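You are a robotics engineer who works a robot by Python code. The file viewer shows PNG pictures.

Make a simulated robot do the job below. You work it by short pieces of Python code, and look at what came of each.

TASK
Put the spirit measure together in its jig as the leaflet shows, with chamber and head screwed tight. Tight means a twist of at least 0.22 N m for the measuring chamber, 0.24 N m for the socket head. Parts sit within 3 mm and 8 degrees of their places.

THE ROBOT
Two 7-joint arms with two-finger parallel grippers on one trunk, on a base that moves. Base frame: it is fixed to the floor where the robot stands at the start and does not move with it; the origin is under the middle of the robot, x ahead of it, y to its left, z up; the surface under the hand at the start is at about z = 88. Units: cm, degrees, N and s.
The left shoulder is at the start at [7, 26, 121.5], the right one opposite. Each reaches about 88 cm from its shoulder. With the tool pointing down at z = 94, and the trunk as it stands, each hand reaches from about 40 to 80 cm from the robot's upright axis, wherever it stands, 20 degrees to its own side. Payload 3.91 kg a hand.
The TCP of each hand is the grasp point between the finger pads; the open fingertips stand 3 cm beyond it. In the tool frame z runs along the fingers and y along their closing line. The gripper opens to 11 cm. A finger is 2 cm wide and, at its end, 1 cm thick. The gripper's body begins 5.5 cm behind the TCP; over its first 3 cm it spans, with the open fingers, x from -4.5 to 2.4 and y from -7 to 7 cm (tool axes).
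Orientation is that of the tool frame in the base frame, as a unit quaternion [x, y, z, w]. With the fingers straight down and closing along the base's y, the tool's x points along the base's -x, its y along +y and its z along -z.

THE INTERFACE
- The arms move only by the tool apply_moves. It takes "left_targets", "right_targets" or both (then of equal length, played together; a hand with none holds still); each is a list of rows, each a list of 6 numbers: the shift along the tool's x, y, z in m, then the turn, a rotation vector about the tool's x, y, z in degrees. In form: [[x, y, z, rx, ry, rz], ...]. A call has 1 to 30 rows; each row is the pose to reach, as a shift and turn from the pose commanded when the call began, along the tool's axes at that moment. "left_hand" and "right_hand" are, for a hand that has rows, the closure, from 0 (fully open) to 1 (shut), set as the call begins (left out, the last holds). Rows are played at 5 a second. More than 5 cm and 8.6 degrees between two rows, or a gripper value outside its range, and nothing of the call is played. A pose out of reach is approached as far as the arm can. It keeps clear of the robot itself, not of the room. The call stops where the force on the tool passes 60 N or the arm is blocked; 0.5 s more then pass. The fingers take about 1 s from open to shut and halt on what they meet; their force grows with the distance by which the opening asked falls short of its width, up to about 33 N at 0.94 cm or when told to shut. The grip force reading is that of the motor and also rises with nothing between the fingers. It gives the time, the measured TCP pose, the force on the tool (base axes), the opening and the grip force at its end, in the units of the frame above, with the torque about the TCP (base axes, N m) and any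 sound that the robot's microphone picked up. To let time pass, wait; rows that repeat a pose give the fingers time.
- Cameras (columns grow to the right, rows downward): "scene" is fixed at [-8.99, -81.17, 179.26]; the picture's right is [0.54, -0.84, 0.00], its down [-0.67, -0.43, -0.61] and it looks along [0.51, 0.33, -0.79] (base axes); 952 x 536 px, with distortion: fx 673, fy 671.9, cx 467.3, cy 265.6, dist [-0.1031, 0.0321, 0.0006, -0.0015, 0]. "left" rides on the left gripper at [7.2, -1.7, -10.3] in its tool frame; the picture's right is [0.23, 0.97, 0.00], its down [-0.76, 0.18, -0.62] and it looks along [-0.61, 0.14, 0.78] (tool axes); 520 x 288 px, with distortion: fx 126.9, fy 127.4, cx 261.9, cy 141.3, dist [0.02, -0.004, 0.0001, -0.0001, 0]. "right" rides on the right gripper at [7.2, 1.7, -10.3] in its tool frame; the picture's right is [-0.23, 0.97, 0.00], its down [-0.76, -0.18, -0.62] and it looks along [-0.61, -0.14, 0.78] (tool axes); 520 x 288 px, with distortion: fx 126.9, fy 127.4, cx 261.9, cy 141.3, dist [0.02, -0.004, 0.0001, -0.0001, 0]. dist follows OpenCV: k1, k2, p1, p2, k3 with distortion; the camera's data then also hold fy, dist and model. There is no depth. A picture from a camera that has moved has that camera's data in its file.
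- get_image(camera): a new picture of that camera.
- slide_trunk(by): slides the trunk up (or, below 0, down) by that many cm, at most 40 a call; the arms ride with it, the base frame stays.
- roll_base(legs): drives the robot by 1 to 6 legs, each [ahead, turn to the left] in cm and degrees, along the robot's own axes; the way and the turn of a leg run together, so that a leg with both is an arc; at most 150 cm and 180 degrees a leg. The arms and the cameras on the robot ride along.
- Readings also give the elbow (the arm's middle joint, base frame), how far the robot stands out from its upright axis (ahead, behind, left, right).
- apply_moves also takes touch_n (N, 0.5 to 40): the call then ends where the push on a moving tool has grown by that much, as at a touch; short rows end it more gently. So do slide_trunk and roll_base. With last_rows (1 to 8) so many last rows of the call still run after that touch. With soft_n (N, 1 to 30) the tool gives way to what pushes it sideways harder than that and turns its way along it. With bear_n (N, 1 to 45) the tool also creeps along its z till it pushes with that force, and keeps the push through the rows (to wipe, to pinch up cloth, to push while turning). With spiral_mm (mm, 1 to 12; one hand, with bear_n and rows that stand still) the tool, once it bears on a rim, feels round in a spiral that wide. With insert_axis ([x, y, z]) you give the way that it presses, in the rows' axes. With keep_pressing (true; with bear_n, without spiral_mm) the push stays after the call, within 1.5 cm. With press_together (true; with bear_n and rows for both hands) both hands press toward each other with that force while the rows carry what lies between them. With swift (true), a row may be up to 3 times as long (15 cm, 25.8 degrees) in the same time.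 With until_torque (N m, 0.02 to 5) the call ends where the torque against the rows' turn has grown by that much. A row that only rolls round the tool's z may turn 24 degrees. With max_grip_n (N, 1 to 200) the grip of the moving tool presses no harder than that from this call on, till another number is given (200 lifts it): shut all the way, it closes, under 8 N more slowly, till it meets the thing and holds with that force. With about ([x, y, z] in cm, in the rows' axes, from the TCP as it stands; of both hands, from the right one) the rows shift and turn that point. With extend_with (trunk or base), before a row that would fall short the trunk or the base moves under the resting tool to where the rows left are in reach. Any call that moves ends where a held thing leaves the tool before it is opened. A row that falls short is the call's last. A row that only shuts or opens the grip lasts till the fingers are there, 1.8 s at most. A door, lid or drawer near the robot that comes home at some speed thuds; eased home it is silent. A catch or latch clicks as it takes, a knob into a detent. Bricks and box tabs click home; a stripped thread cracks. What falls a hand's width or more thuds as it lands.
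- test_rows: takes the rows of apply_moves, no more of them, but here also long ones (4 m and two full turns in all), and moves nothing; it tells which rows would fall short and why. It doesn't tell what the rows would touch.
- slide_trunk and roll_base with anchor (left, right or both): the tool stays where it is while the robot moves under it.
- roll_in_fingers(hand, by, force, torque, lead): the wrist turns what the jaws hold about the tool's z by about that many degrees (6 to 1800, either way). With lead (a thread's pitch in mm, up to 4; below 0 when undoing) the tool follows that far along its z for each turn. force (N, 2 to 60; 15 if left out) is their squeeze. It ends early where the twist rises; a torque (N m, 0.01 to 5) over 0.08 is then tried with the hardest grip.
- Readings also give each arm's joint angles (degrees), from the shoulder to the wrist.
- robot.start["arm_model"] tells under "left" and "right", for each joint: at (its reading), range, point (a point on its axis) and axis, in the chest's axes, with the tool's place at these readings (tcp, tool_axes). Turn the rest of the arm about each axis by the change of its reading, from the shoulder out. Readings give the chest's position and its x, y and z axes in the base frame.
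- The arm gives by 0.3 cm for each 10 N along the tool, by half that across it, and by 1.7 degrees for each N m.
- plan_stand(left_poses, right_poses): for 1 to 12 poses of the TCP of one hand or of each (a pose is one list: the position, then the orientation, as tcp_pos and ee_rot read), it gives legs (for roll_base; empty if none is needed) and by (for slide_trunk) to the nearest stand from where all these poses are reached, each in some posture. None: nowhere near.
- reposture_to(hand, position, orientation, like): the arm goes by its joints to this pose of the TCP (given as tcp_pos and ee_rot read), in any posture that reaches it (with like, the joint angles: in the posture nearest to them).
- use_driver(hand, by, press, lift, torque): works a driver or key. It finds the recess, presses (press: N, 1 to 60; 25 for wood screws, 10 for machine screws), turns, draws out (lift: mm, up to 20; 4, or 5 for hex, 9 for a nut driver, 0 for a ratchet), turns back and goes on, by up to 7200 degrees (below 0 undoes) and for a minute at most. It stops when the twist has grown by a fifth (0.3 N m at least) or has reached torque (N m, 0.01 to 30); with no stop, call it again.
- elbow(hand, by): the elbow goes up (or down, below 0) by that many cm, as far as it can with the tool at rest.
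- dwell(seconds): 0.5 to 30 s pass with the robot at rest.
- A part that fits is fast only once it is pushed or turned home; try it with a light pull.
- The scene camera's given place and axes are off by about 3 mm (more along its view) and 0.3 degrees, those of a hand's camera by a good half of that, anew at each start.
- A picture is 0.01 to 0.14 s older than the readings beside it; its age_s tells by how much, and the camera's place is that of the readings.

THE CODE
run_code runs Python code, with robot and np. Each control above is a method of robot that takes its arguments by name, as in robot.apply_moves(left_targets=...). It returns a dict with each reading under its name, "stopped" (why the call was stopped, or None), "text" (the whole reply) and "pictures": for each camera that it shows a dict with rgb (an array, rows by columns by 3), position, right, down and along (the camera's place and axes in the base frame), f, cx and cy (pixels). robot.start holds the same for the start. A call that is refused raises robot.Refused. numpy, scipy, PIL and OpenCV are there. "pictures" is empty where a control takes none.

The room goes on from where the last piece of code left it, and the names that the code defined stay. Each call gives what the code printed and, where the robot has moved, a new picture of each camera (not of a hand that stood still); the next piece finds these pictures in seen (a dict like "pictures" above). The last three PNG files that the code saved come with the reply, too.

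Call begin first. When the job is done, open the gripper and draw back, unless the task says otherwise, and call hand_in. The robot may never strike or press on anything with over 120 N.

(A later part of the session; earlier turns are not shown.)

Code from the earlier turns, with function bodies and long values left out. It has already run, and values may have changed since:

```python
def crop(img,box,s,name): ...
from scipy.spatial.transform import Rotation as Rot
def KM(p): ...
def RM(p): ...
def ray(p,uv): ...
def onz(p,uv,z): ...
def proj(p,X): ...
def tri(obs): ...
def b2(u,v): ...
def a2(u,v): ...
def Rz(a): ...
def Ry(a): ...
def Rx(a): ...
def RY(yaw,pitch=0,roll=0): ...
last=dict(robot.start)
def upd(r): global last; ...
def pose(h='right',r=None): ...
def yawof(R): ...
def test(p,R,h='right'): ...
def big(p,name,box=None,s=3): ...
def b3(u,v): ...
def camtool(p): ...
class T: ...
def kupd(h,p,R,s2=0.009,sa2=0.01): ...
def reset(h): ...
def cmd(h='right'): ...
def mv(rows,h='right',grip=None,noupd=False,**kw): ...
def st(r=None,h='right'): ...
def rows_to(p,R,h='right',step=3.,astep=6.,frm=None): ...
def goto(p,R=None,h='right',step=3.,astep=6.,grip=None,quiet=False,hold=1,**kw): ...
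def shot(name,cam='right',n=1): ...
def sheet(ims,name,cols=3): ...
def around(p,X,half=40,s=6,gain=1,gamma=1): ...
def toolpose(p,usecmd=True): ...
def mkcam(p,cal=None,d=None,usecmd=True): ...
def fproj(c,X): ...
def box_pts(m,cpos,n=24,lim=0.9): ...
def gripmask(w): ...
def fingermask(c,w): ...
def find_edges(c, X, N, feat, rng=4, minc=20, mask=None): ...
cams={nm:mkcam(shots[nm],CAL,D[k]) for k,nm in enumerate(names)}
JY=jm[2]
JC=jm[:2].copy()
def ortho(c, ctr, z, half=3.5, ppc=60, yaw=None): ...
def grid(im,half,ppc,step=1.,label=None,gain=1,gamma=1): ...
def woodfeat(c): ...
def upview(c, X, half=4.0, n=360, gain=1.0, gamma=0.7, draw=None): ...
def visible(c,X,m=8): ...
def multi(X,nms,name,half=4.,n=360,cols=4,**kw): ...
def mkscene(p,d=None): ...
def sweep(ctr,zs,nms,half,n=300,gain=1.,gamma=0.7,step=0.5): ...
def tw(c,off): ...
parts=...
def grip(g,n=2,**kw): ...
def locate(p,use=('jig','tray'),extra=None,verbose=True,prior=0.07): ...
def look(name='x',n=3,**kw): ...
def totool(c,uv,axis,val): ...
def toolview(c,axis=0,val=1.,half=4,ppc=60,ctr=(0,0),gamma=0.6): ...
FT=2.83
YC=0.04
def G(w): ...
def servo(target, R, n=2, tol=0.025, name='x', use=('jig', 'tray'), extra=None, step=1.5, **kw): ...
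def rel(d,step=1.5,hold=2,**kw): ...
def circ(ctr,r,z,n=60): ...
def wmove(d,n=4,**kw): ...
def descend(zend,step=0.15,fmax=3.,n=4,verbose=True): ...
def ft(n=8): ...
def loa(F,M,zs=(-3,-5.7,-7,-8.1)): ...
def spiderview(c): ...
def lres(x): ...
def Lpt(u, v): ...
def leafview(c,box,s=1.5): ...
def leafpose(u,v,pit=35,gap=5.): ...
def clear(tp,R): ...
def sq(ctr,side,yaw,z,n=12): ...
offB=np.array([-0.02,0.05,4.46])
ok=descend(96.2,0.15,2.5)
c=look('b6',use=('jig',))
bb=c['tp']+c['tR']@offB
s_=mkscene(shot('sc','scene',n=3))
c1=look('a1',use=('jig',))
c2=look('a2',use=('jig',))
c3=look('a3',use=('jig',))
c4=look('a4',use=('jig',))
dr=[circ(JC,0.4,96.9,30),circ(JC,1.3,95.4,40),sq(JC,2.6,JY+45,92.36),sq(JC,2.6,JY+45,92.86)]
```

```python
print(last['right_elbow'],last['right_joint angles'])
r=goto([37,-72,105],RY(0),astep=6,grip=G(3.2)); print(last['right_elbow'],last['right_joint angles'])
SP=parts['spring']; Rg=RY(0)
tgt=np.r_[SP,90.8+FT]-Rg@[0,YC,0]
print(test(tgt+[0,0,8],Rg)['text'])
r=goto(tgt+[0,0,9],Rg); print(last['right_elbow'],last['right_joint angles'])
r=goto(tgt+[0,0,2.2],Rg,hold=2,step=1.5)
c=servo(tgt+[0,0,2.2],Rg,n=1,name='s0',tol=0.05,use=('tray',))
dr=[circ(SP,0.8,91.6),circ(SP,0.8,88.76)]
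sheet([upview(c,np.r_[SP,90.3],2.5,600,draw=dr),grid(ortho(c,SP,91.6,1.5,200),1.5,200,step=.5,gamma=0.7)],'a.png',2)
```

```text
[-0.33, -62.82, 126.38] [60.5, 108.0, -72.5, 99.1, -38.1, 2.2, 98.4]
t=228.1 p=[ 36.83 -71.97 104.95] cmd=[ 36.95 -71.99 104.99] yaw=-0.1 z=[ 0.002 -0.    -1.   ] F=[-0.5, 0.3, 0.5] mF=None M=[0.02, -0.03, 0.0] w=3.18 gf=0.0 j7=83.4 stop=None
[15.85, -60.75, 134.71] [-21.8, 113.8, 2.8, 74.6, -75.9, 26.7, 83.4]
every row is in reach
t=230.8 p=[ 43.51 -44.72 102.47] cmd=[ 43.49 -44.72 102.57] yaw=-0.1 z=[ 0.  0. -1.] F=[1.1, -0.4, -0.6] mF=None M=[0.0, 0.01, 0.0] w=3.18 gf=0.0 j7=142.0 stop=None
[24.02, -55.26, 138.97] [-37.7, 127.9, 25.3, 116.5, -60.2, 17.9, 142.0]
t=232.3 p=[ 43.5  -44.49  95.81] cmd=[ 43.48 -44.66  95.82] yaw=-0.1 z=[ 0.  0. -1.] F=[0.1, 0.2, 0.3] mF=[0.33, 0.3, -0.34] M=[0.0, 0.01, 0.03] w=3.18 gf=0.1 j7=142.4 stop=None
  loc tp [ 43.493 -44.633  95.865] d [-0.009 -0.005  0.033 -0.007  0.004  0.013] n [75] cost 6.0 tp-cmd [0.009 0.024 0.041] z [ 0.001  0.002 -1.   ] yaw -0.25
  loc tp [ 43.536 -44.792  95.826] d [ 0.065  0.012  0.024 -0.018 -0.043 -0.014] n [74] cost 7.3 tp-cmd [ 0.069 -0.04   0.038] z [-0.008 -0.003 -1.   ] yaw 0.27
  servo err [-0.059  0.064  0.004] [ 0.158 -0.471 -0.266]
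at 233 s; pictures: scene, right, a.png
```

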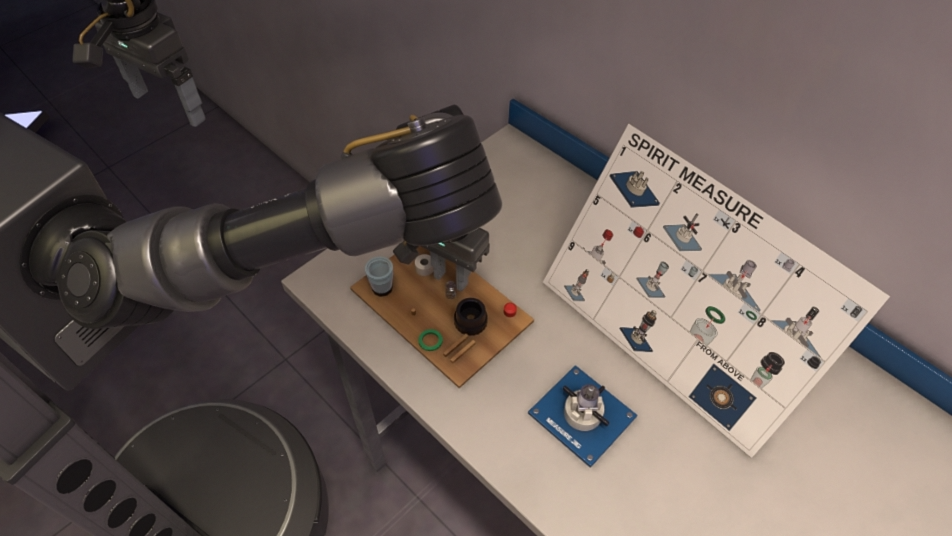

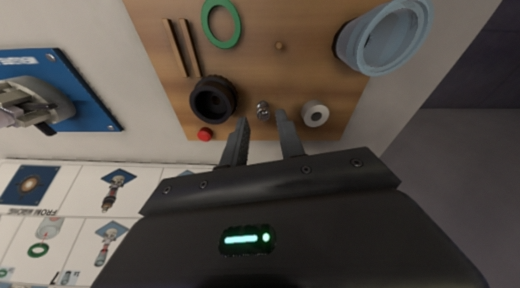

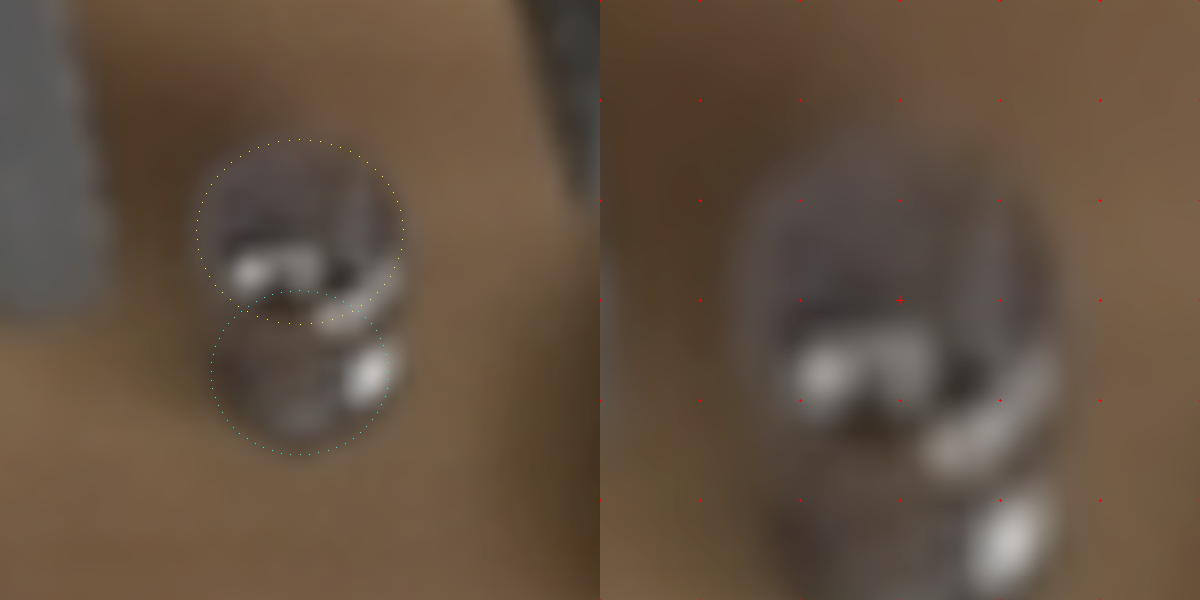

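```python
def servo(target,R,n=2,tol=0.04,name='x',use=('jig',),extra=None,step=1.5,pt=np.zeros(3),gain=0.7,**kw):
    # bring the picture-located tool point pt to target
    for i in range(n+1):
        c=look(name,use=use,extra=extra,verbose=False)
        e=np.array(target)-(c['tp']+c['tR']@pt); er=Rot.from_matrix(R@c['tR'].T).as_rotvec(degrees=True)
        print('  servo err',e,er,'tp',c['tp'])
        if (np.abs(e[:2]).max()<tol and abs(e[2])<2.5*tol and np.linalg.norm(er)<0.7) or i==n: break
        p0,Rc=cmd(); Rn=Rot.from_rotvec(0.5*er,degrees=True).as_matrix()@Rc if np.linalg.norm(er)>0.6 else Rc
        r=goto(p0+e*np.where(np.abs(e)>0.25,1,gain),Rn,step=step,hold=2,quiet=True,noupd=True,**kw)
        if r['stopped']: break
    return c
r=goto(cmd()[0]+[0,0.02,-2.2],Rg,step=1,hold=2,noupd=True,touch_n=3)
c=servo(np.r_[SP,90.8],Rg,n=2,name='s1',use=('tray',),pt=np.array([0,YC,FT]))
r=grip(1.0,10,max_grip_n=8,noupd=True); st()
c=look('s2',use=('tray',))
offS=c['tR'].T@(np.r_[SP,88.76]-c['tp']); print('in tool',offS)
ims=[upview(c,np.r_[SP,90.3],2.5,600,draw=dr)]
r=rel([0,0,1.5],step=0.5)
r=rel([0,0,6],step=2)
c=look('s3',use=('tray',))
bb=c['tp']+c['tR']@offS
dr2=[circ(bb,0.8,bb[2]+2.84),circ(bb,0.8,bb[2])]
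s_=mkscene(shot('sc','scene',n=3))
ims+=[upview(c,bb+[0,0,1.54],2.5,600,draw=dr2),upview(s_,bb+[0,0,1.54],3.5,600,draw=dr2)]
sheet(ims,'a.png')
```

```text
t=234.4 p=[ 43.42 -44.69  93.62] cmd=[ 43.47 -44.73  93.59] yaw=-0.2 z=[ 0.     0.002 -1.   ] F=[-0.4, -0.3, 0.8] mF=[0.38, 0.71, -0.25] M=[-0.02, 0.0, 0.0] w=3.18 gf=0.1 j7=141.9 stop=None
  servo err [-0.042 -0.011 -0.035] [-0.138 -0.004  0.225] tp [ 43.519 -44.724  93.665]
  servo err [-0.001  0.062 -0.026] [-0.112 -0.009  0.269] tp [ 43.478 -44.796  93.656]
  servo err [ 0.003 -0.018 -0.008] [-0.105 -0.059  0.295] tp [ 43.477 -44.715  93.638]
t=239.2 p=[ 43.44 -44.77  93.64] cmd=[ 43.44 -44.7   93.55] yaw=-0.2 z=[ 0.     0.004 -1.   ] F=[-0.3, -0.5, -0.3] mF=[0.19, -0.16, -0.11] M=[-0.01, 0.0, 0.0] w=1.63 gf=8.4 j7=141.8 stop=None
  loc tp [ 43.485 -44.761  93.573] d [ 0.037 -0.013  0.014 -0.005 -0.002  0.036] n [65] cost 7.1 tp-cmd [ 0.047 -0.065  0.027] z [-0.001  0.003 -1.   ] yaw -0.26
in tool [0.004 0.058 4.813]
t=240.6 p=[ 43.7  -44.74  95.03] cmd=[ 43.44 -44.7   95.05] yaw=-0.2 z=[ 0.     0.004 -1.   ] F=[-0.3, 0.4, 1.3] mF=[-0.15, -0.11, 0.15] M=[0.02, 0.02, -0.01] w=1.63 gf=8.5 j7=142.0 stop=None
t=241.7 p=[ 43.54 -44.6  101.04] cmd=[ 43.44 -44.7  101.05] yaw=-0.2 z=[ 0.     0.004 -1.   ] F=[-0.8, -0.1, -0.7] mF=[-0.09, -0.09, 0.18] M=[0.0, 0.01, -0.02] w=1.63 gf=9.0 j7=142.3 stop=None
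  loc tp [ 43.536 -44.644 101.105] d [ 0.073  0.031  0.065 -0.025 -0.042  0.005] n [80] cost 9.8 tp-cmd [0.099 0.052 0.058] z [ 0.     0.003 -1.   ] yaw -0.15
at 242 s; pictures: scene, right, a.png
```

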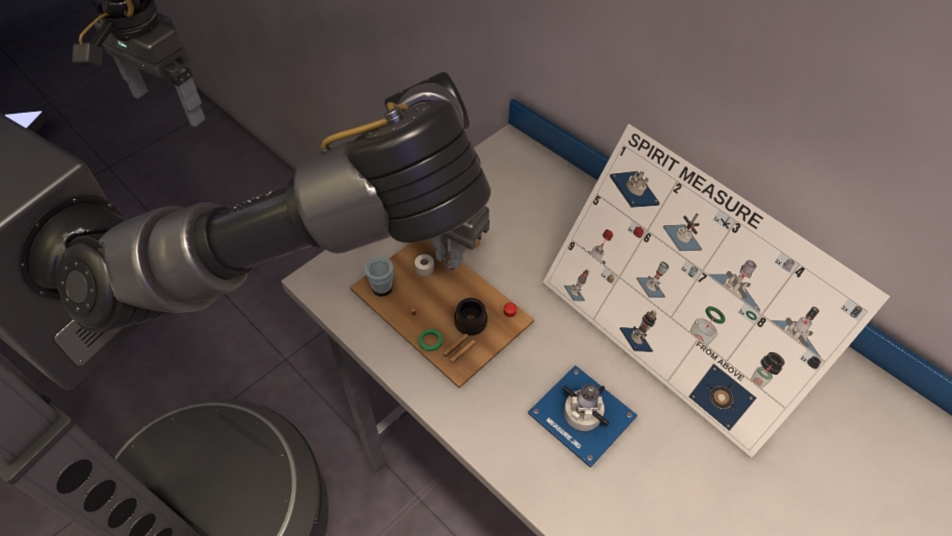

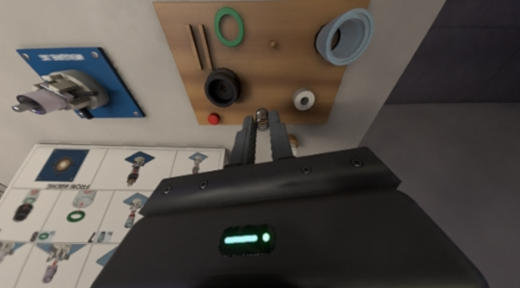

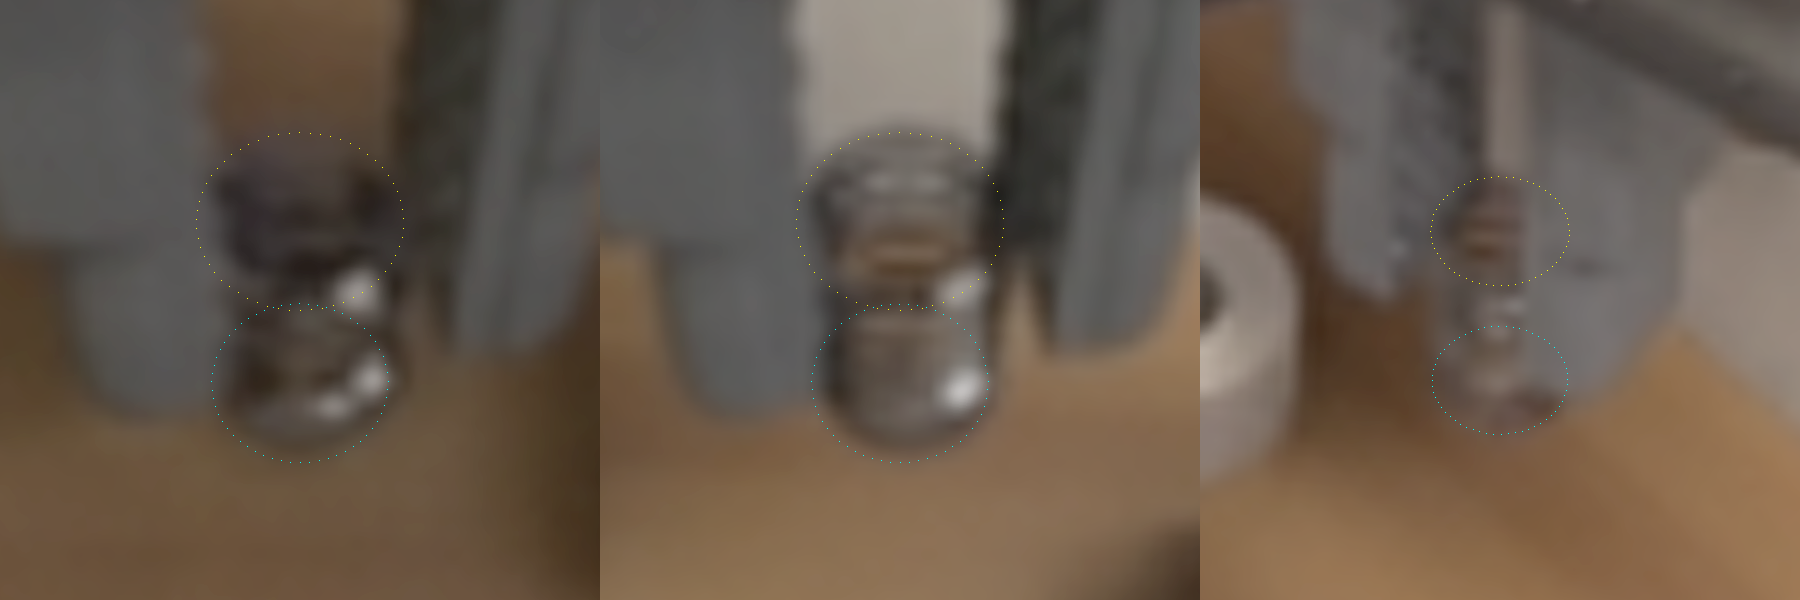

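```python
Rp=RY(-10); offS=np.array([0.0,0.03,4.81])
ST=tw(JC,(-0.02,-0.02))
tgt=np.r_[ST,96.9]-Rp@offS
r=rel([0,0,4.5],step=2,hold=0,quiet=True)
r=goto(tgt+[0,0,4],Rp,step=2)
r=goto(tgt+[0,0,0.6],Rp,step=1,hold=2,touch_n=3)
c=servo(np.r_[ST,97.5],Rp,n=2,name='s4',pt=offS)
bb=c['tp']+c['tR']@offS
s_=mkscene(shot('sc','scene',n=3))
dr2=[circ(bb,0.8,bb[2]+2.84),circ(bb,0.8,bb[2]),circ(ST,0.4,96.9,30)]
sheet([upview(c,np.r_[JC,97.5],3,600,draw=dr2),upview(s_,np.r_[JC,97.5],4,600,draw=dr2)],'a.png',2)
```

```text
t=246.6 p=[ 36.1  -72.57 105.88] cmd=[ 36.11 -72.66 105.79] yaw=-9.9 z=[ 0.004 -0.004 -1.   ] F=[0.4, 0.7, -0.1] mF=None M=[0.02, 0.02, -0.01] w=1.63 gf=8.9 j7=96.5 stop=None
t=248.5 p=[ 36.17 -72.78 102.41] cmd=[ 36.13 -72.75 102.34] yaw=-9.9 z=[ 0.004 -0.004 -1.   ] F=[0.8, 0.2, 0.5] mF=[0.27, -0.07, 0.1] M=[-0.02, 0.02, -0.01] w=1.63 gf=9.1 j7=97.8 stop=None
  servo err [-0.053  0.118 -0.04 ] [ 0.3    0.097 -0.046] tp [ 36.157 -72.831 102.35 ]
  servo err [ 0.001  0.04  -0.029] [-0.135 -0.297 -0.147] tp [ 36.136 -72.789 102.339]
at 249 s; pictures: scene, right, a.png
```

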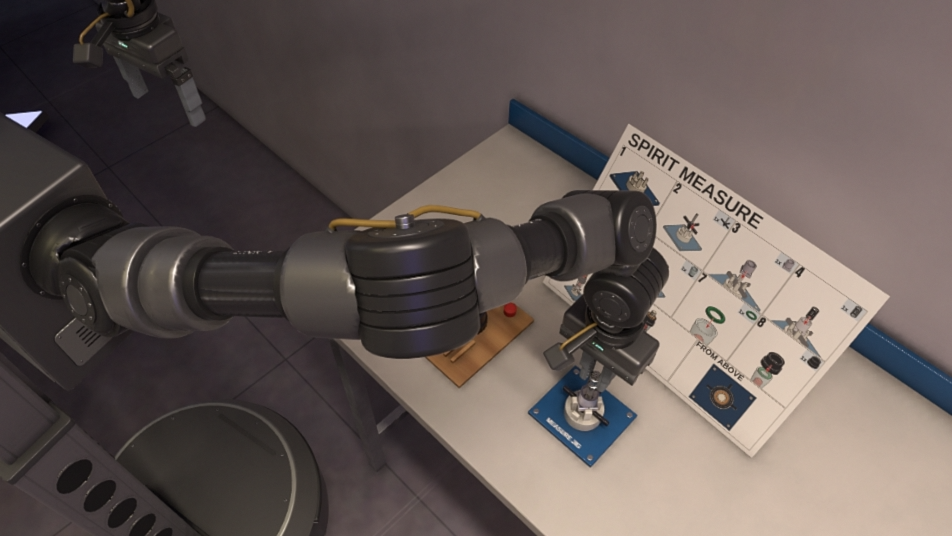

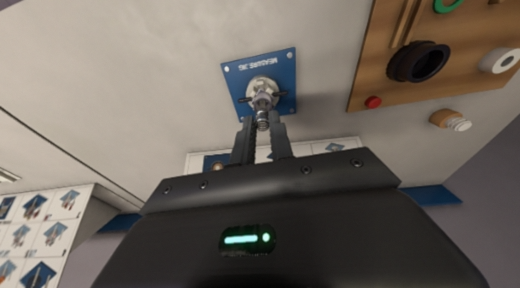

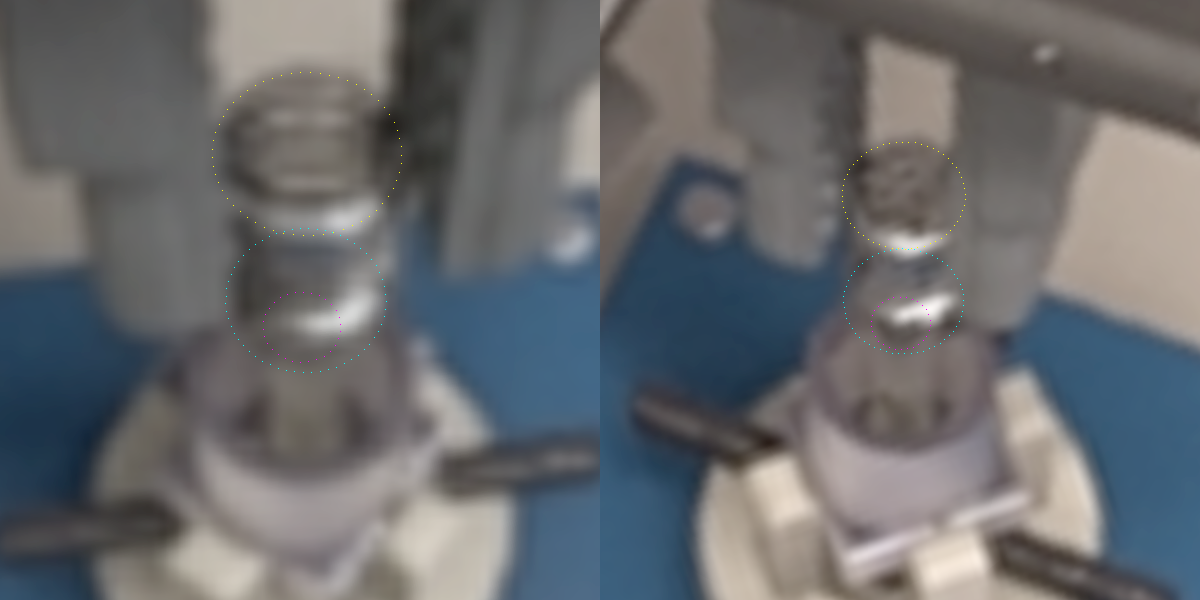

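```python
r=wmove([0,0.03,-0.2])
ok=descend(98.4,0.2,1.5)
c=look('s5',use=('jig',)); bb=c['tp']+c['tR']@offS; print(bb-np.r_[JC,0])
s_=mkscene(shot('sc','scene',n=3))
dr2=[circ(bb,0.8,bb[2]+2.84),circ(JC,1.3,95.4)]
sheet([upview(c,np.r_[JC,95.5],3,600,draw=dr2),upview(s_,np.r_[JC,95.5],4,600,draw=dr2)],'a.png',2)
```

```text
cmd z 101.91 [36.17, -72.71, 101.85] [ 0.25 -0.4   0.22] [-0.03, 0.0, 0.03] 1.63 
   cmd z 101.71 [36.15, -72.71, 101.7] [ 0.13 -0.17 -0.1 ] [-0.02, 0.0, 0.01] 1.63 
   cmd z 101.51 [36.05, -72.81, 101.51] [0.15 0.13 0.25] [0.02, 0.01, 0.02] 1.63 
   cmd z 101.31 [36.1, -72.71, 101.43] [-0.12  0.22  0.2 ] [-0.04, -0.01, -0.01] 1.63 
   cmd z 101.11 [36.14, -72.83, 101.08] [ 0.13 -0.29 -0.38] [-0.01, 0.01, 0.0] 1.63 
   cmd z 100.91 [36.08, -72.81, 100.87] [-0.42 -0.15 -0.05] [0.02, -0.01, 0.0] 1.63 
   cmd z 100.71 [36.08, -72.84, 100.59] [-0.28 -0.26 -0.04] [0.02, 0.0, -0.01] 1.63 
   cmd z 100.51 [36.05, -72.7, 100.5] [ 0.18  0.19 -0.39] [0.0, 0.0, 0.01] 1.63 
   cmd z 100.31 [36.2, -72.74, 100.3] [0.07 0.09 0.02] [-0.04, -0.02, 0.0] 1.63 
   cmd z 100.11 [36.08, -72.71, 100.19] [-0.06 -0.21 -0.01] [0.03, -0.02, 0.03] 1.63 
   cmd z 99.91 [36.17, -72.87, 99.84] [-0.07  0.26  0.23] [0.0, 0.04, -0.02] 1.63 
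   cmd z 99.71 [36.05, -72.74, 99.64] [ 0.44  0.04 -0.15] [-0.03, 0.0, -0.04] 1.63 
   cmd z 99.51 [35.99, -72.87, 99.54] [0.44 0.09 0.  ] [0.02, -0.02, 0.02] 1.63 
   cmd z 99.31 [36.17, -72.72, 99.25] [-0.13  0.04 -0.17] [-0.06, 0.02, 0.01] 1.63 
   cmd z 99.11 [36.08, -72.84, 99.11] [ 0.08  0.14 -0.2 ] [0.01, 0.03, -0.04] 1.63 
   cmd z 98.91 [35.92, -72.8, 98.85] [-0.21 -0.21  0.03] [-0.02, -0.03, 0.01] 1.63 
   cmd z 98.71 [36.09, -72.85, 98.75] [ 0.4  -0.43 -0.02] [0.01, -0.02, 0.03] 1.63 
   cmd z 98.51 [35.99, -72.78, 98.56] [-0.03  0.17 -0.18] [-0.01, 0.0, 0.0] 1.63 
   cmd z 98.40 [36.0, -72.81, 98.52] [0.15 0.13 0.03] [-0.03, 0.01, -0.01] 1.63 
  loc tp [ 36.034 -72.802  98.507] d [-0.011 -0.04   0.032 -0.01  -0.007  0.039] n [109] cost 4.6 tp-cmd [-0.059 -0.162  0.107] z [-0.004  0.001 -1.   ] yaw -9.95
[-0.122 -0.073 93.697]
at 267 s; pictures: scene, right, a.png
```

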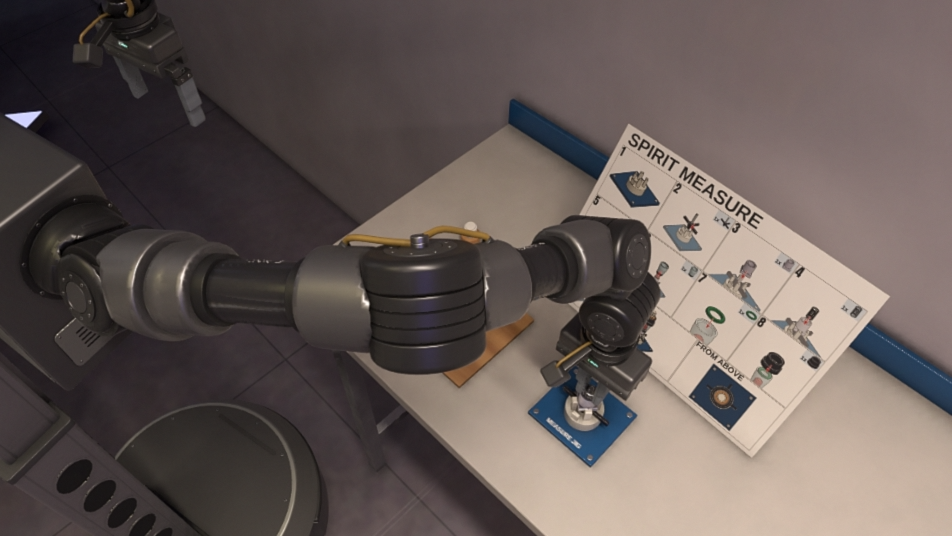

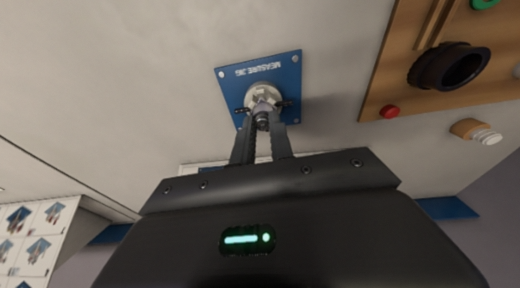

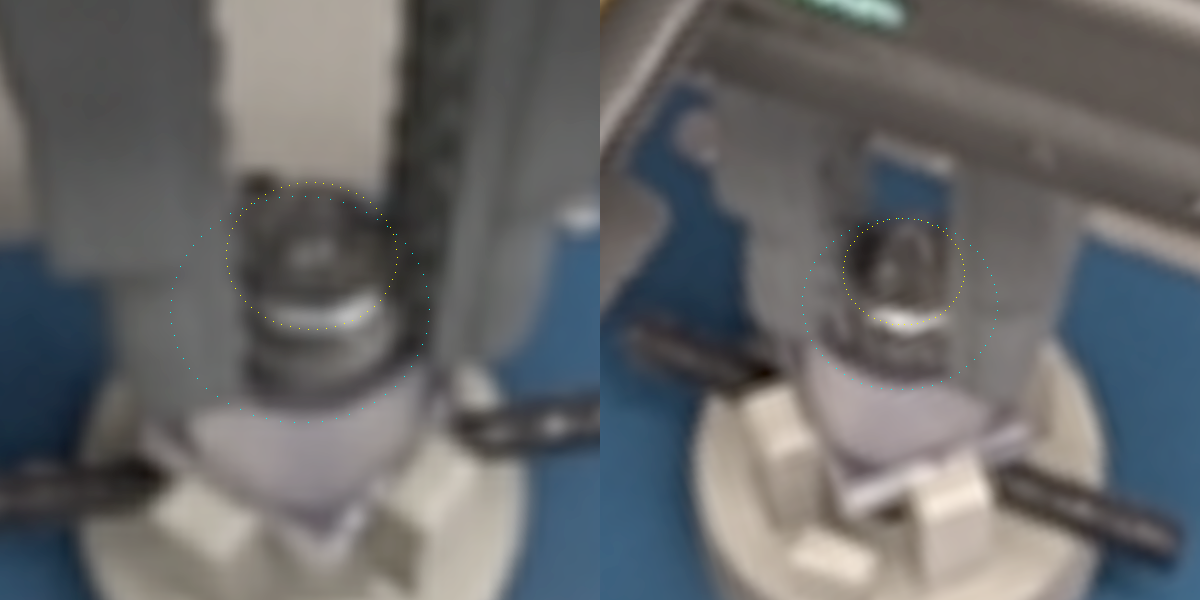

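```python
r=wmove([0.07,0.04,-0.12]); st()
r=grip(G(3.0),7,noupd=True); st()
r=rel([0,0,4],step=1.5)
c1=look('a1',use=('jig',))
r=goto(np.r_[JC,102.5],RY(77),astep=8,hold=2,grip=G(6)); c2=look('a2',use=('jig',))
r=goto(np.r_[JC+[1,2],101.5],RY(77,40),astep=8,hold=2); c3=look('a3',use=('jig',))
dr=[circ(JC,0.4,96.9,30),circ(JC,1.3,95.4,40),circ(JC,0.8,95.7,40)]
sheet([upview(c,np.r_[JC,95],3,600,draw=dr) for c in [c1,c2,c3]],'a.png',3)
r=goto(np.r_[JC,104],RY(60),astep=8)
```

```text
t=268.1 p=[ 36.09 -72.82  98.45] cmd=[ 36.16 -72.6   98.28] yaw=-10.0 z=[-0.004  0.002 -1.   ] F=[-0.9, -0.8, 2.0] mF=[-0.84, -0.62, 2.92] M=[-0.01, 0.05, 0.03] w=1.66 gf=8.1 j7=99.0 stop=None
t=269.9 p=[ 36.03 -72.63  98.63] cmd=[ 36.16 -72.6   98.28] yaw=-10.0 z=[-0.002  0.002 -1.   ] F=[0.8, 0.5, 2.0] mF=[-0.04, -0.03, 2.14] M=[0.0, -0.04, 0.01] w=2.94 gf=0.5 j7=99.1 stop=None
t=271.0 p=[ 36.31 -72.62 102.29] cmd=[ 36.16 -72.6  102.28] yaw=-10.0 z=[-0.004  0.002 -1.   ] F=[0.8, -0.3, -1.0] mF=[-0.29, 0.13, 0.47] M=[0.0, 0.02, 0.0] w=2.94 gf=0.0 j7=97.6 stop=None
  loc tp [ 36.234 -72.749 102.333] d [ 0.033 -0.087  0.045 -0.018 -0.006 -0.003] n [119] cost 9.1 tp-cmd [ 0.071 -0.15   0.053] z [-0.005  0.003 -1.   ] yaw -9.96
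t=273.7 p=[ 36.1  -72.8  102.42] cmd=[ 36.12 -72.74 102.46] yaw=76.9 z=[-0.002  0.006 -1.   ] F=[0.3, 0.1, 0.1] mF=[-0.18, 0.32, 0.41] M=[0.04, 0.02, -0.01] w=5.95 gf=0.0 j7=22.0 stop=None
  loc tp [ 36.09  -72.802 102.418] d [ 0.011 -0.028 -0.011  0.011  0.003 -0.045] n [140] cost 16.9 tp-cmd [-0.032 -0.061 -0.047] z [-0.003  0.006 -1.   ] yaw 76.88
t=275.6 p=[ 37.14 -70.68 101.57] cmd=[ 37.14 -70.69 101.52] yaw=77.0 z=[ 0.141  0.626 -0.767] F=[-0.2, -0.9, -0.3] mF=[0.24, 0.12, 0.19] M=[-0.03, 0.05, 0.0] w=5.95 gf=0.0 j7=18.2 stop=None
  loc tp [ 37.183 -70.736 101.608] d [ 0.056 -0.06   0.013 -0.013 -0.011  0.   ] n [70] cost 12.9 tp-cmd [ 0.042 -0.047  0.085] z [ 0.143  0.628 -0.765] yaw 77.05
t=277.3 p=[ 36.16 -72.7  104.2 ] cmd=[ 36.15 -72.7  104.06] yaw=60.0 z=[-0.001 -0.003 -1.   ] F=[0.8, -0.2, -1.3] mF=None M=[0.04, -0.02, 0.0] w=5.95 gf=0.1 j7=34.8 stop=None
at 277 s; pictures: scene, right, a.png
```

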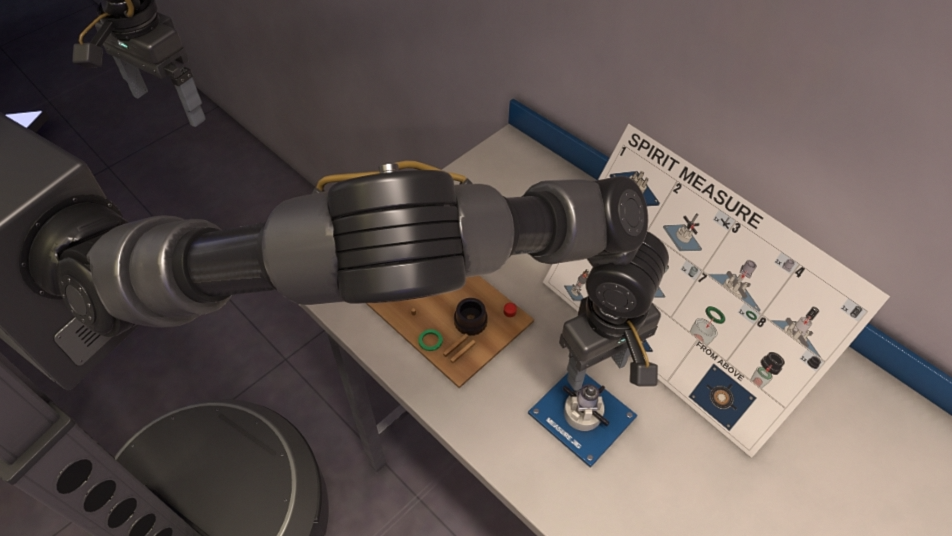

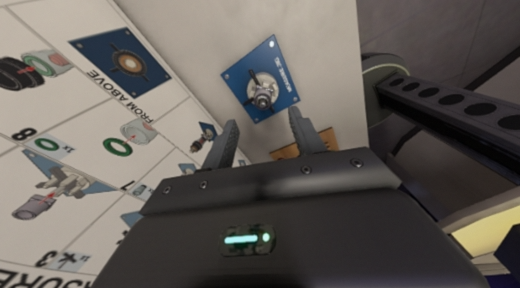

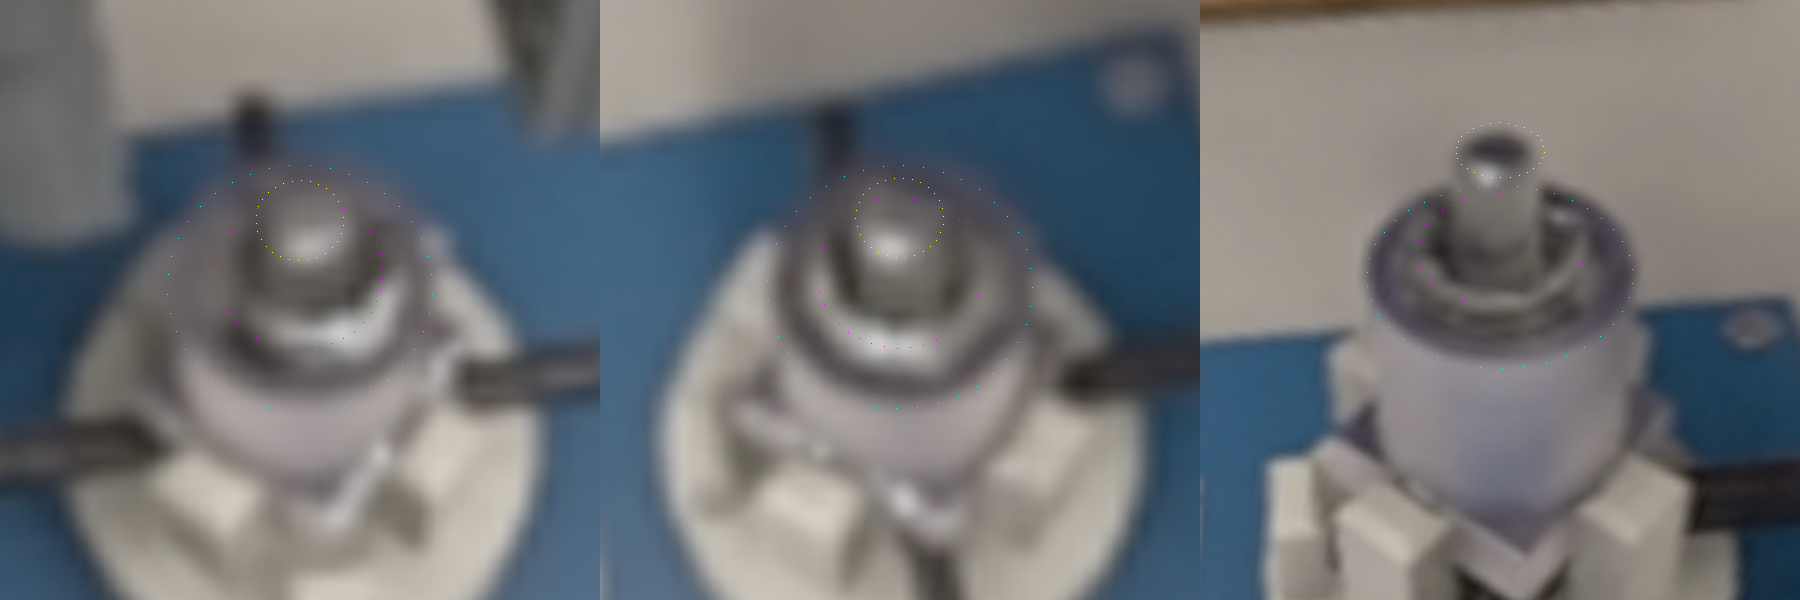

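```python
CP=parts['cap']; Rg=RY(-5); FT=2.9
tgt=np.r_[CP,89.15+FT]-Rg@[0,YC,0]
r=goto([40,-63,105],RY(20),quiet=True,grip=G(3.6),hold=0)
r=goto(tgt+[0,0,8],Rg)
r=goto(tgt+[0,0,2.0],Rg,hold=2,step=1.5)
c=servo(np.r_[CP,91.15],Rg,n=1,name='c0',use=('tray',),pt=np.array([0,YC,FT]))
r=rel([0,0,-2],step=1,touch_n=3)
c=servo(np.r_[CP,89.15],Rg,n=2,name='c1',use=('tray',),pt=np.array([0,YC,FT]))
dr=[circ(CP,1.0,90.0),circ(CP,1.0,88.76),circ(CP,0.7,90.2)]
sheet([upview(cams['c0'],np.r_[CP,89.5],2.5,600,draw=dr),upview(c,np.r_[CP,89.5],2.5,600,draw=dr),grid(ortho(c,CP,90.0,1.5,200),1.5,200,step=.5,gamma=0.7)],'a.png',3)
```

```text
t=281.1 p=[ 45.68 -54.62 100.17] cmd=[ 45.73 -54.64 100.08] yaw=-5.0 z=[ 0.     0.002 -1.   ] F=[0.6, 1.1, 0.1] mF=None M=[0.0, 0.01, 0.01] w=3.87 gf=0.1 j7=128.0 stop=None
t=282.7 p=[ 45.9  -54.67  94.08] cmd=[ 45.78 -54.65  94.06] yaw=-5.0 z=[-0.002  0.002 -1.   ] F=[-0.3, -0.2, 0.1] mF=[0.23, -0.39, -0.3] M=[-0.01, 0.01, -0.01] w=3.62 gf=0.1 j7=128.8 stop=None
  servo err [-0.103  0.069  0.087] [-0.006 -0.2    0.155] tp [ 45.863 -54.713  93.963]
  servo err [-0.015 -0.1    0.006] [-0.046 -0.228  0.044] tp [ 45.775 -54.545  94.044]
t=284.7 p=[ 45.71 -54.71  92.07] cmd=[ 45.71 -54.6   92.12] yaw=-5.0 z=[-0.002  0.004 -1.   ] F=[-0.4, 0.1, 0.0] mF=[-0.08, 0.21, 0.01] M=[0.01, 0.01, 0.0] w=3.62 gf=0.0 j7=129.2 stop=None
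  servo err [ 0.006 -0.044  0.08 ] [ 0.02  -0.158  0.105] tp [ 45.751 -54.599  91.97 ]
  servo err [ 0.008 -0.011 -0.009] [-0.02  -0.211  0.145] tp [ 45.752 -54.633  92.059]
at 285 s; pictures: scene, right, a.png
```

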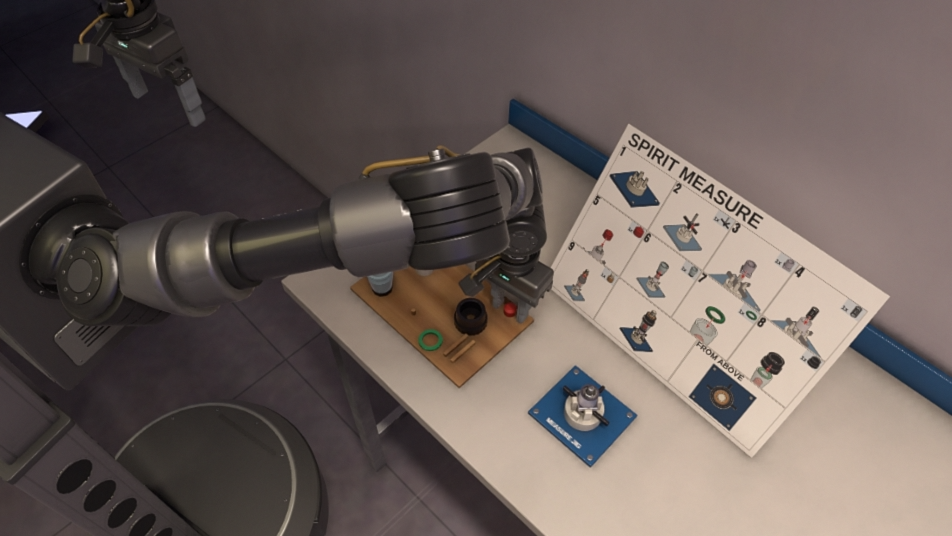

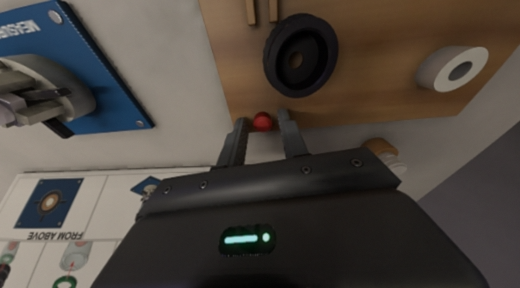

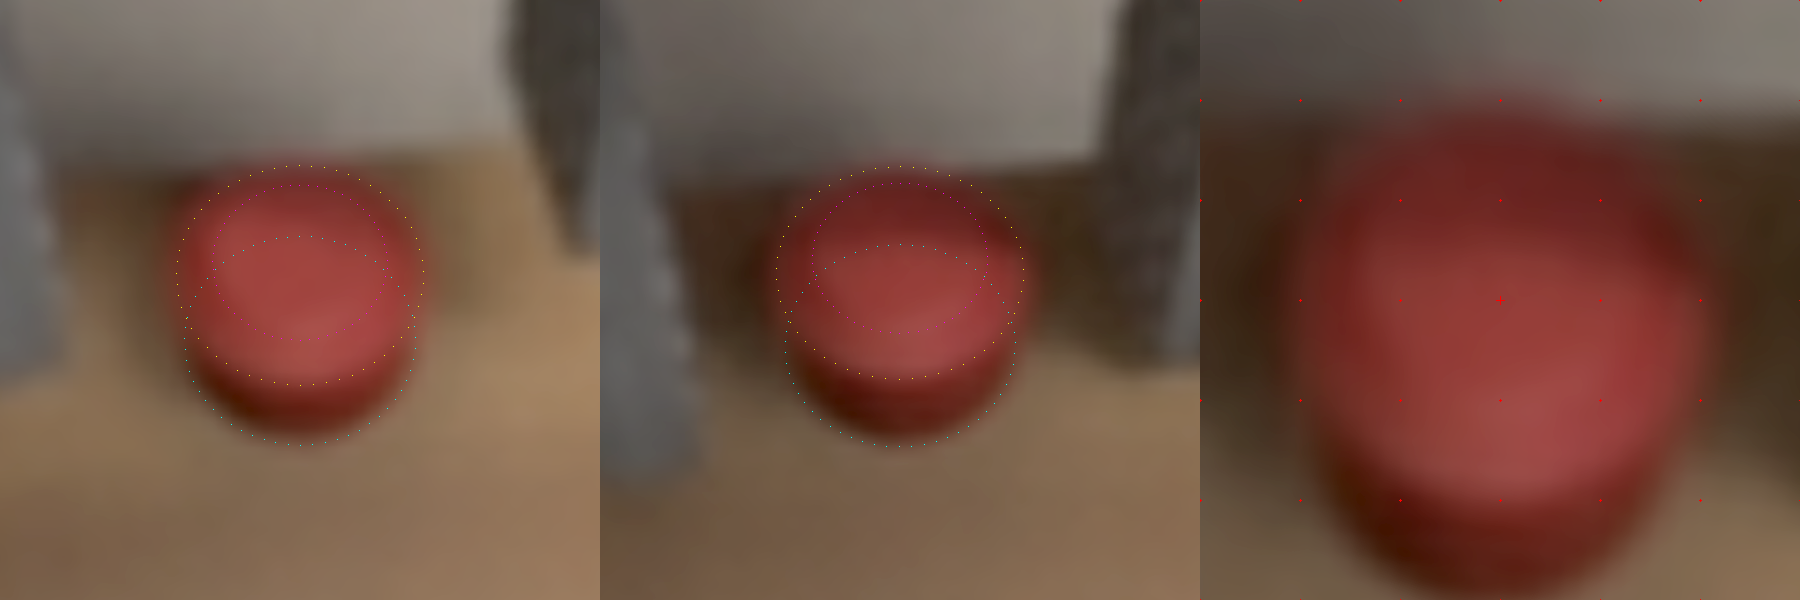

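```python
r=grip(1.0,8,max_grip_n=28,noupd=True); st()
c=look('c2',use=('tray',))
offC=c['tR'].T@(np.r_[CP,88.76]-c['tp']); print('in tool',offC)
ims=[upview(c,np.r_[CP,89.5],2.5,600,draw=dr)]
r=rel([0,0,1.5],step=0.5,quiet=True)
r=goto([44,-57,104],step=2.5,quiet=True,hold=0)
Rp=RY(-10); ST=tw(JC,(-0.02,-0.04))
tgt=np.r_[ST,96.85]-Rp@offC
r=goto(tgt+[0,0,4],Rp,step=2.5)
r=goto(tgt+[0,0,0.6],Rp,step=1,hold=2,touch_n=3)
c=servo(np.r_[ST,97.45],Rp,n=3,name='c3',pt=offC,tol=0.03)
bb=c['tp']+c['tR']@offC
s_=mkscene(shot('sc','scene',n=3))
dr2=[circ(bb,1.0,bb[2]+1.24),circ(bb,1.0,bb[2]),circ(ST,0.4,96.85,30)]
sheet(ims+[upview(c,np.r_[JC,97.5],3,600,draw=dr2),upview(s_,np.r_[JC,97.5],4,600,draw=dr2)],'a.png',3)
```

```text
t=287.8 p=[ 45.61 -54.57  92.08] cmd=[ 45.72 -54.63  92.17] yaw=-5.0 z=[-0.002  0.004 -1.   ] F=[-0.3, -0.4, 0.7] mF=[-0.16, 0.12, -0.01] M=[-0.01, -0.01, -0.01] w=2.0 gf=25.6 j7=129.1 stop=None
  loc tp [ 45.743 -54.653  92.022] d [ 0.046 -0.048 -0.084 -0.021 -0.02  -0.037] n [64] cost 7.2 tp-cmd [ 0.027 -0.022 -0.152] z [-0.004  0.001 -1.   ] yaw -5.17
in tool [-0.019  0.047  3.262]
t=292.5 p=[ 35.98 -73.02 104.22] cmd=[ 36.06 -72.84 104.14] yaw=-9.8 z=[-0.002 -0.002 -1.   ] F=[0.0, -0.3, 0.9] mF=None M=[0.01, 0.0, -0.01] w=2.0 gf=26.5 j7=95.9 stop=None
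t=294.4 p=[ 36.1  -72.83 100.72] cmd=[ 36.09 -72.79 100.71] yaw=-10.3 z=[ 0.004  0.002 -1.   ] F=[0.7, 0.4, -0.3] mF=[-0.42, 0.27, 0.06] M=[0.01, 0.0, 0.0] w=2.0 gf=26.0 j7=97.9 stop=None
  servo err [-0.095  0.017  0.039] [-0.056  0.156  0.269] tp [ 36.172 -72.791 100.673]
  servo err [-0.028 -0.033  0.087] [-0.044  0.235  0.345] tp [ 36.101 -72.741 100.625]
  servo err [ 0.041  0.032 -0.099] [-0.015  0.168  0.306] tp [ 36.035 -72.804 100.811]
  servo err [-0.026 -0.02   0.04 ] [-0.057  0.281  0.273] tp [ 36.096 -72.754 100.672]
at 297 s; pictures: scene, right, a.png
```

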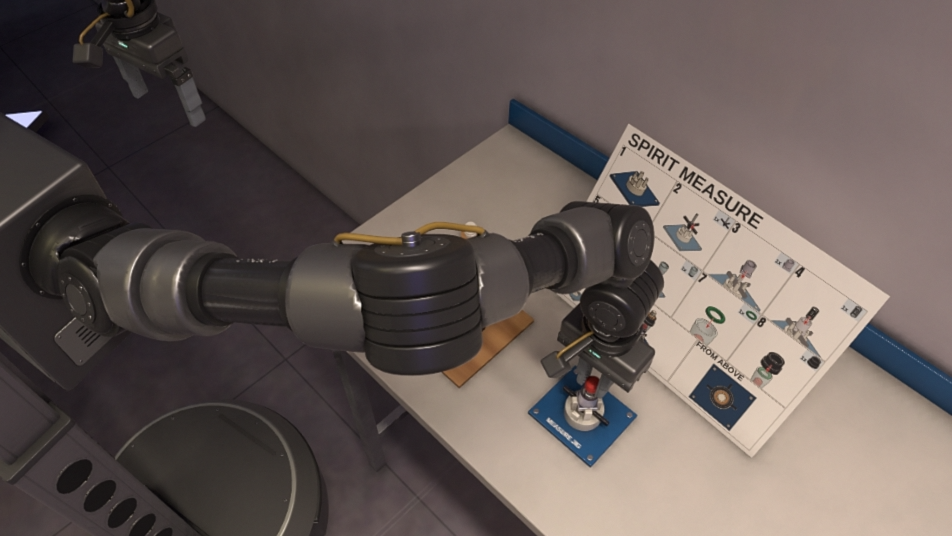

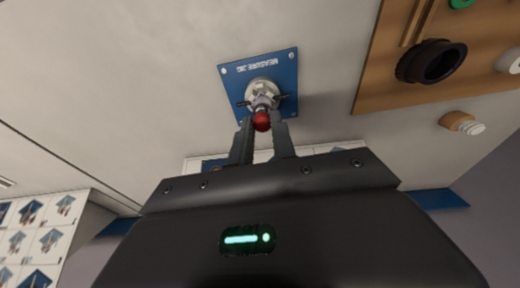

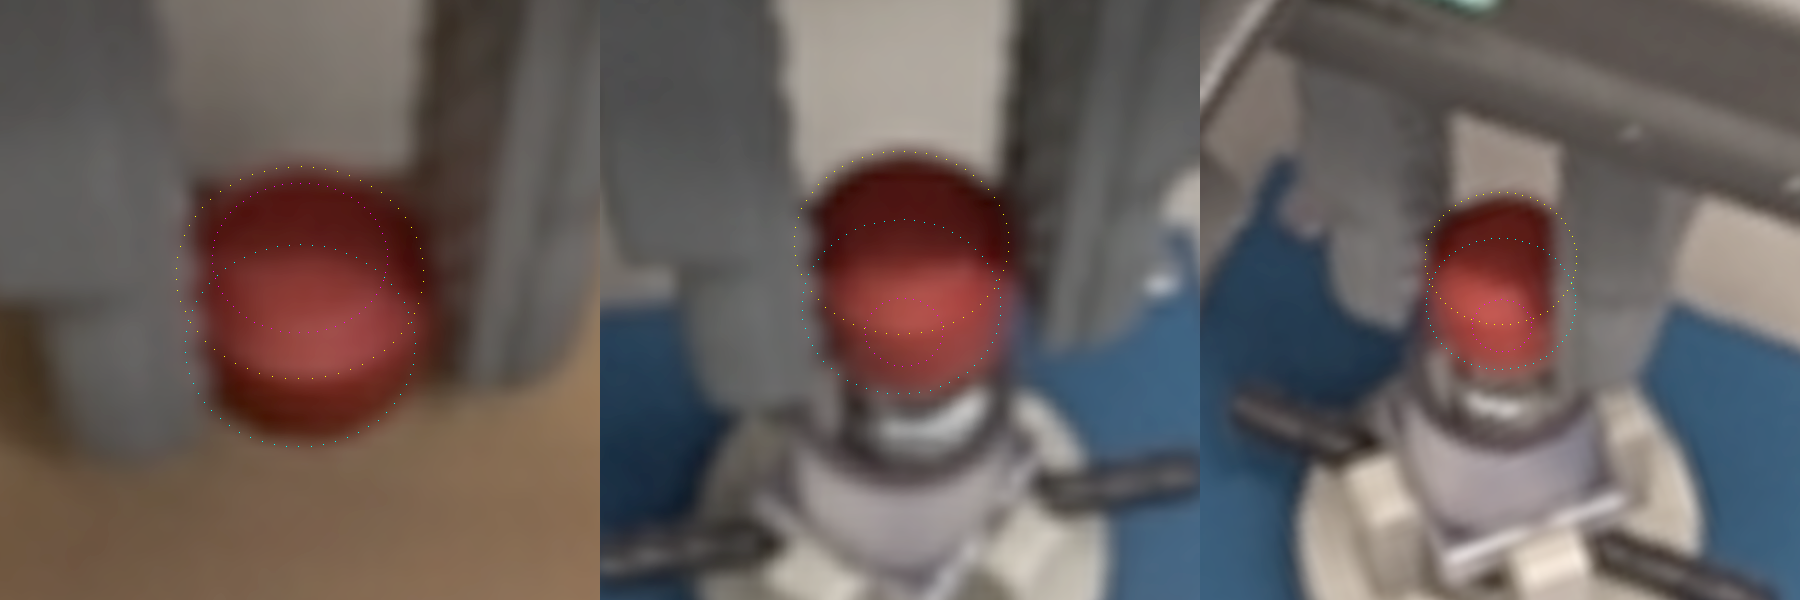

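```python
r=wmove([0,0.02,-0.2])
ok=descend(98.7,0.1,4)
c=look('c4',use=('jig',)); bb=c['tp']+c['tR']@offC; print(bb-np.r_[JC,0])
s_=mkscene(shot('sc','scene',n=3))
dr2=[circ(bb,1.0,bb[2]+1.24),circ(bb,1.0,bb[2])]
sheet([upview(c,np.r_[JC,96.5],3,600,draw=dr2),upview(s_,np.r_[JC,96.5],4,600,draw=dr2)],'a.png',2)
```

```text
cmd z 100.43 [36.09, -72.74, 100.25] [-0.07 -0.11 -0.38] [0.02, -0.01, 0.01] 2.0 
   cmd z 100.33 [36.09, -72.83, 100.22] [ 0.38 -0.13 -0.22] [0.02, -0.02, 0.01] 2.0 
   cmd z 100.23 [36.1, -72.88, 100.17] [-0.14 -0.06 -0.26] [-0.03, 0.0, 0.01] 2.0 
   cmd z 100.13 [36.03, -72.74, 100.14] [-0.09 -0.08  0.27] [0.0, -0.01, 0.05] 2.0 
   cmd z 100.03 [35.95, -72.68, 99.99] [-0.07  0.21  0.17] [-0.01, 0.02, -0.01] 2.0 
   cmd z 99.93 [36.21, -72.65, 99.77] [-0.34  0.17 -0.02] [0.0, -0.02, 0.01] 2.0 
   cmd z 99.83 [36.13, -72.78, 100.01] [-0.09  0.   -0.04] [-0.03, 0.0, 0.02] 2.0 
   cmd z 99.73 [36.08, -72.8, 99.69] [ 0.15 -0.17  0.24] [0.0, 0.0, -0.01] 2.0 
   cmd z 99.63 [36.04, -72.64, 99.53] [-0.12  0.09 -0.16] [0.02, 0.0, -0.01] 2.0 
   cmd z 99.53 [36.01, -72.73, 99.36] [-0.22  0.22 -0.55] [0.0, -0.01, 0.0] 2.0 
   cmd z 99.43 [36.01, -72.73, 99.36] [-0.06  0.6  -0.22] [0.02, 0.03, 0.01] 2.0 
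   cmd z 99.33 [35.99, -72.62, 99.35] [ 0.1  -0.1   1.19] [0.05, 0.03, -0.03] 2.0 ['heard: snap']
   cmd z 99.23 [35.99, -72.62, 99.35] [-0.27  0.24  2.97] [0.05, 0.03, 0.0] 2.0 
   cmd z 99.13 [35.99, -72.61, 99.35] [-0.17  0.01  4.52] [-0.01, 0.0, -0.03] 2.0 
  loc tp [ 36.04  -72.723  99.291] d [ 0.033  0.009  0.075 -0.002 -0.009  0.013] n [107] cost 4.9 tp-cmd [0.009 0.031 0.158] z [ 0.004 -0.    -1.   ] yaw -10.32
[-0.062  0.013 96.029]
at 310 s; pictures: scene, right, a.png
```

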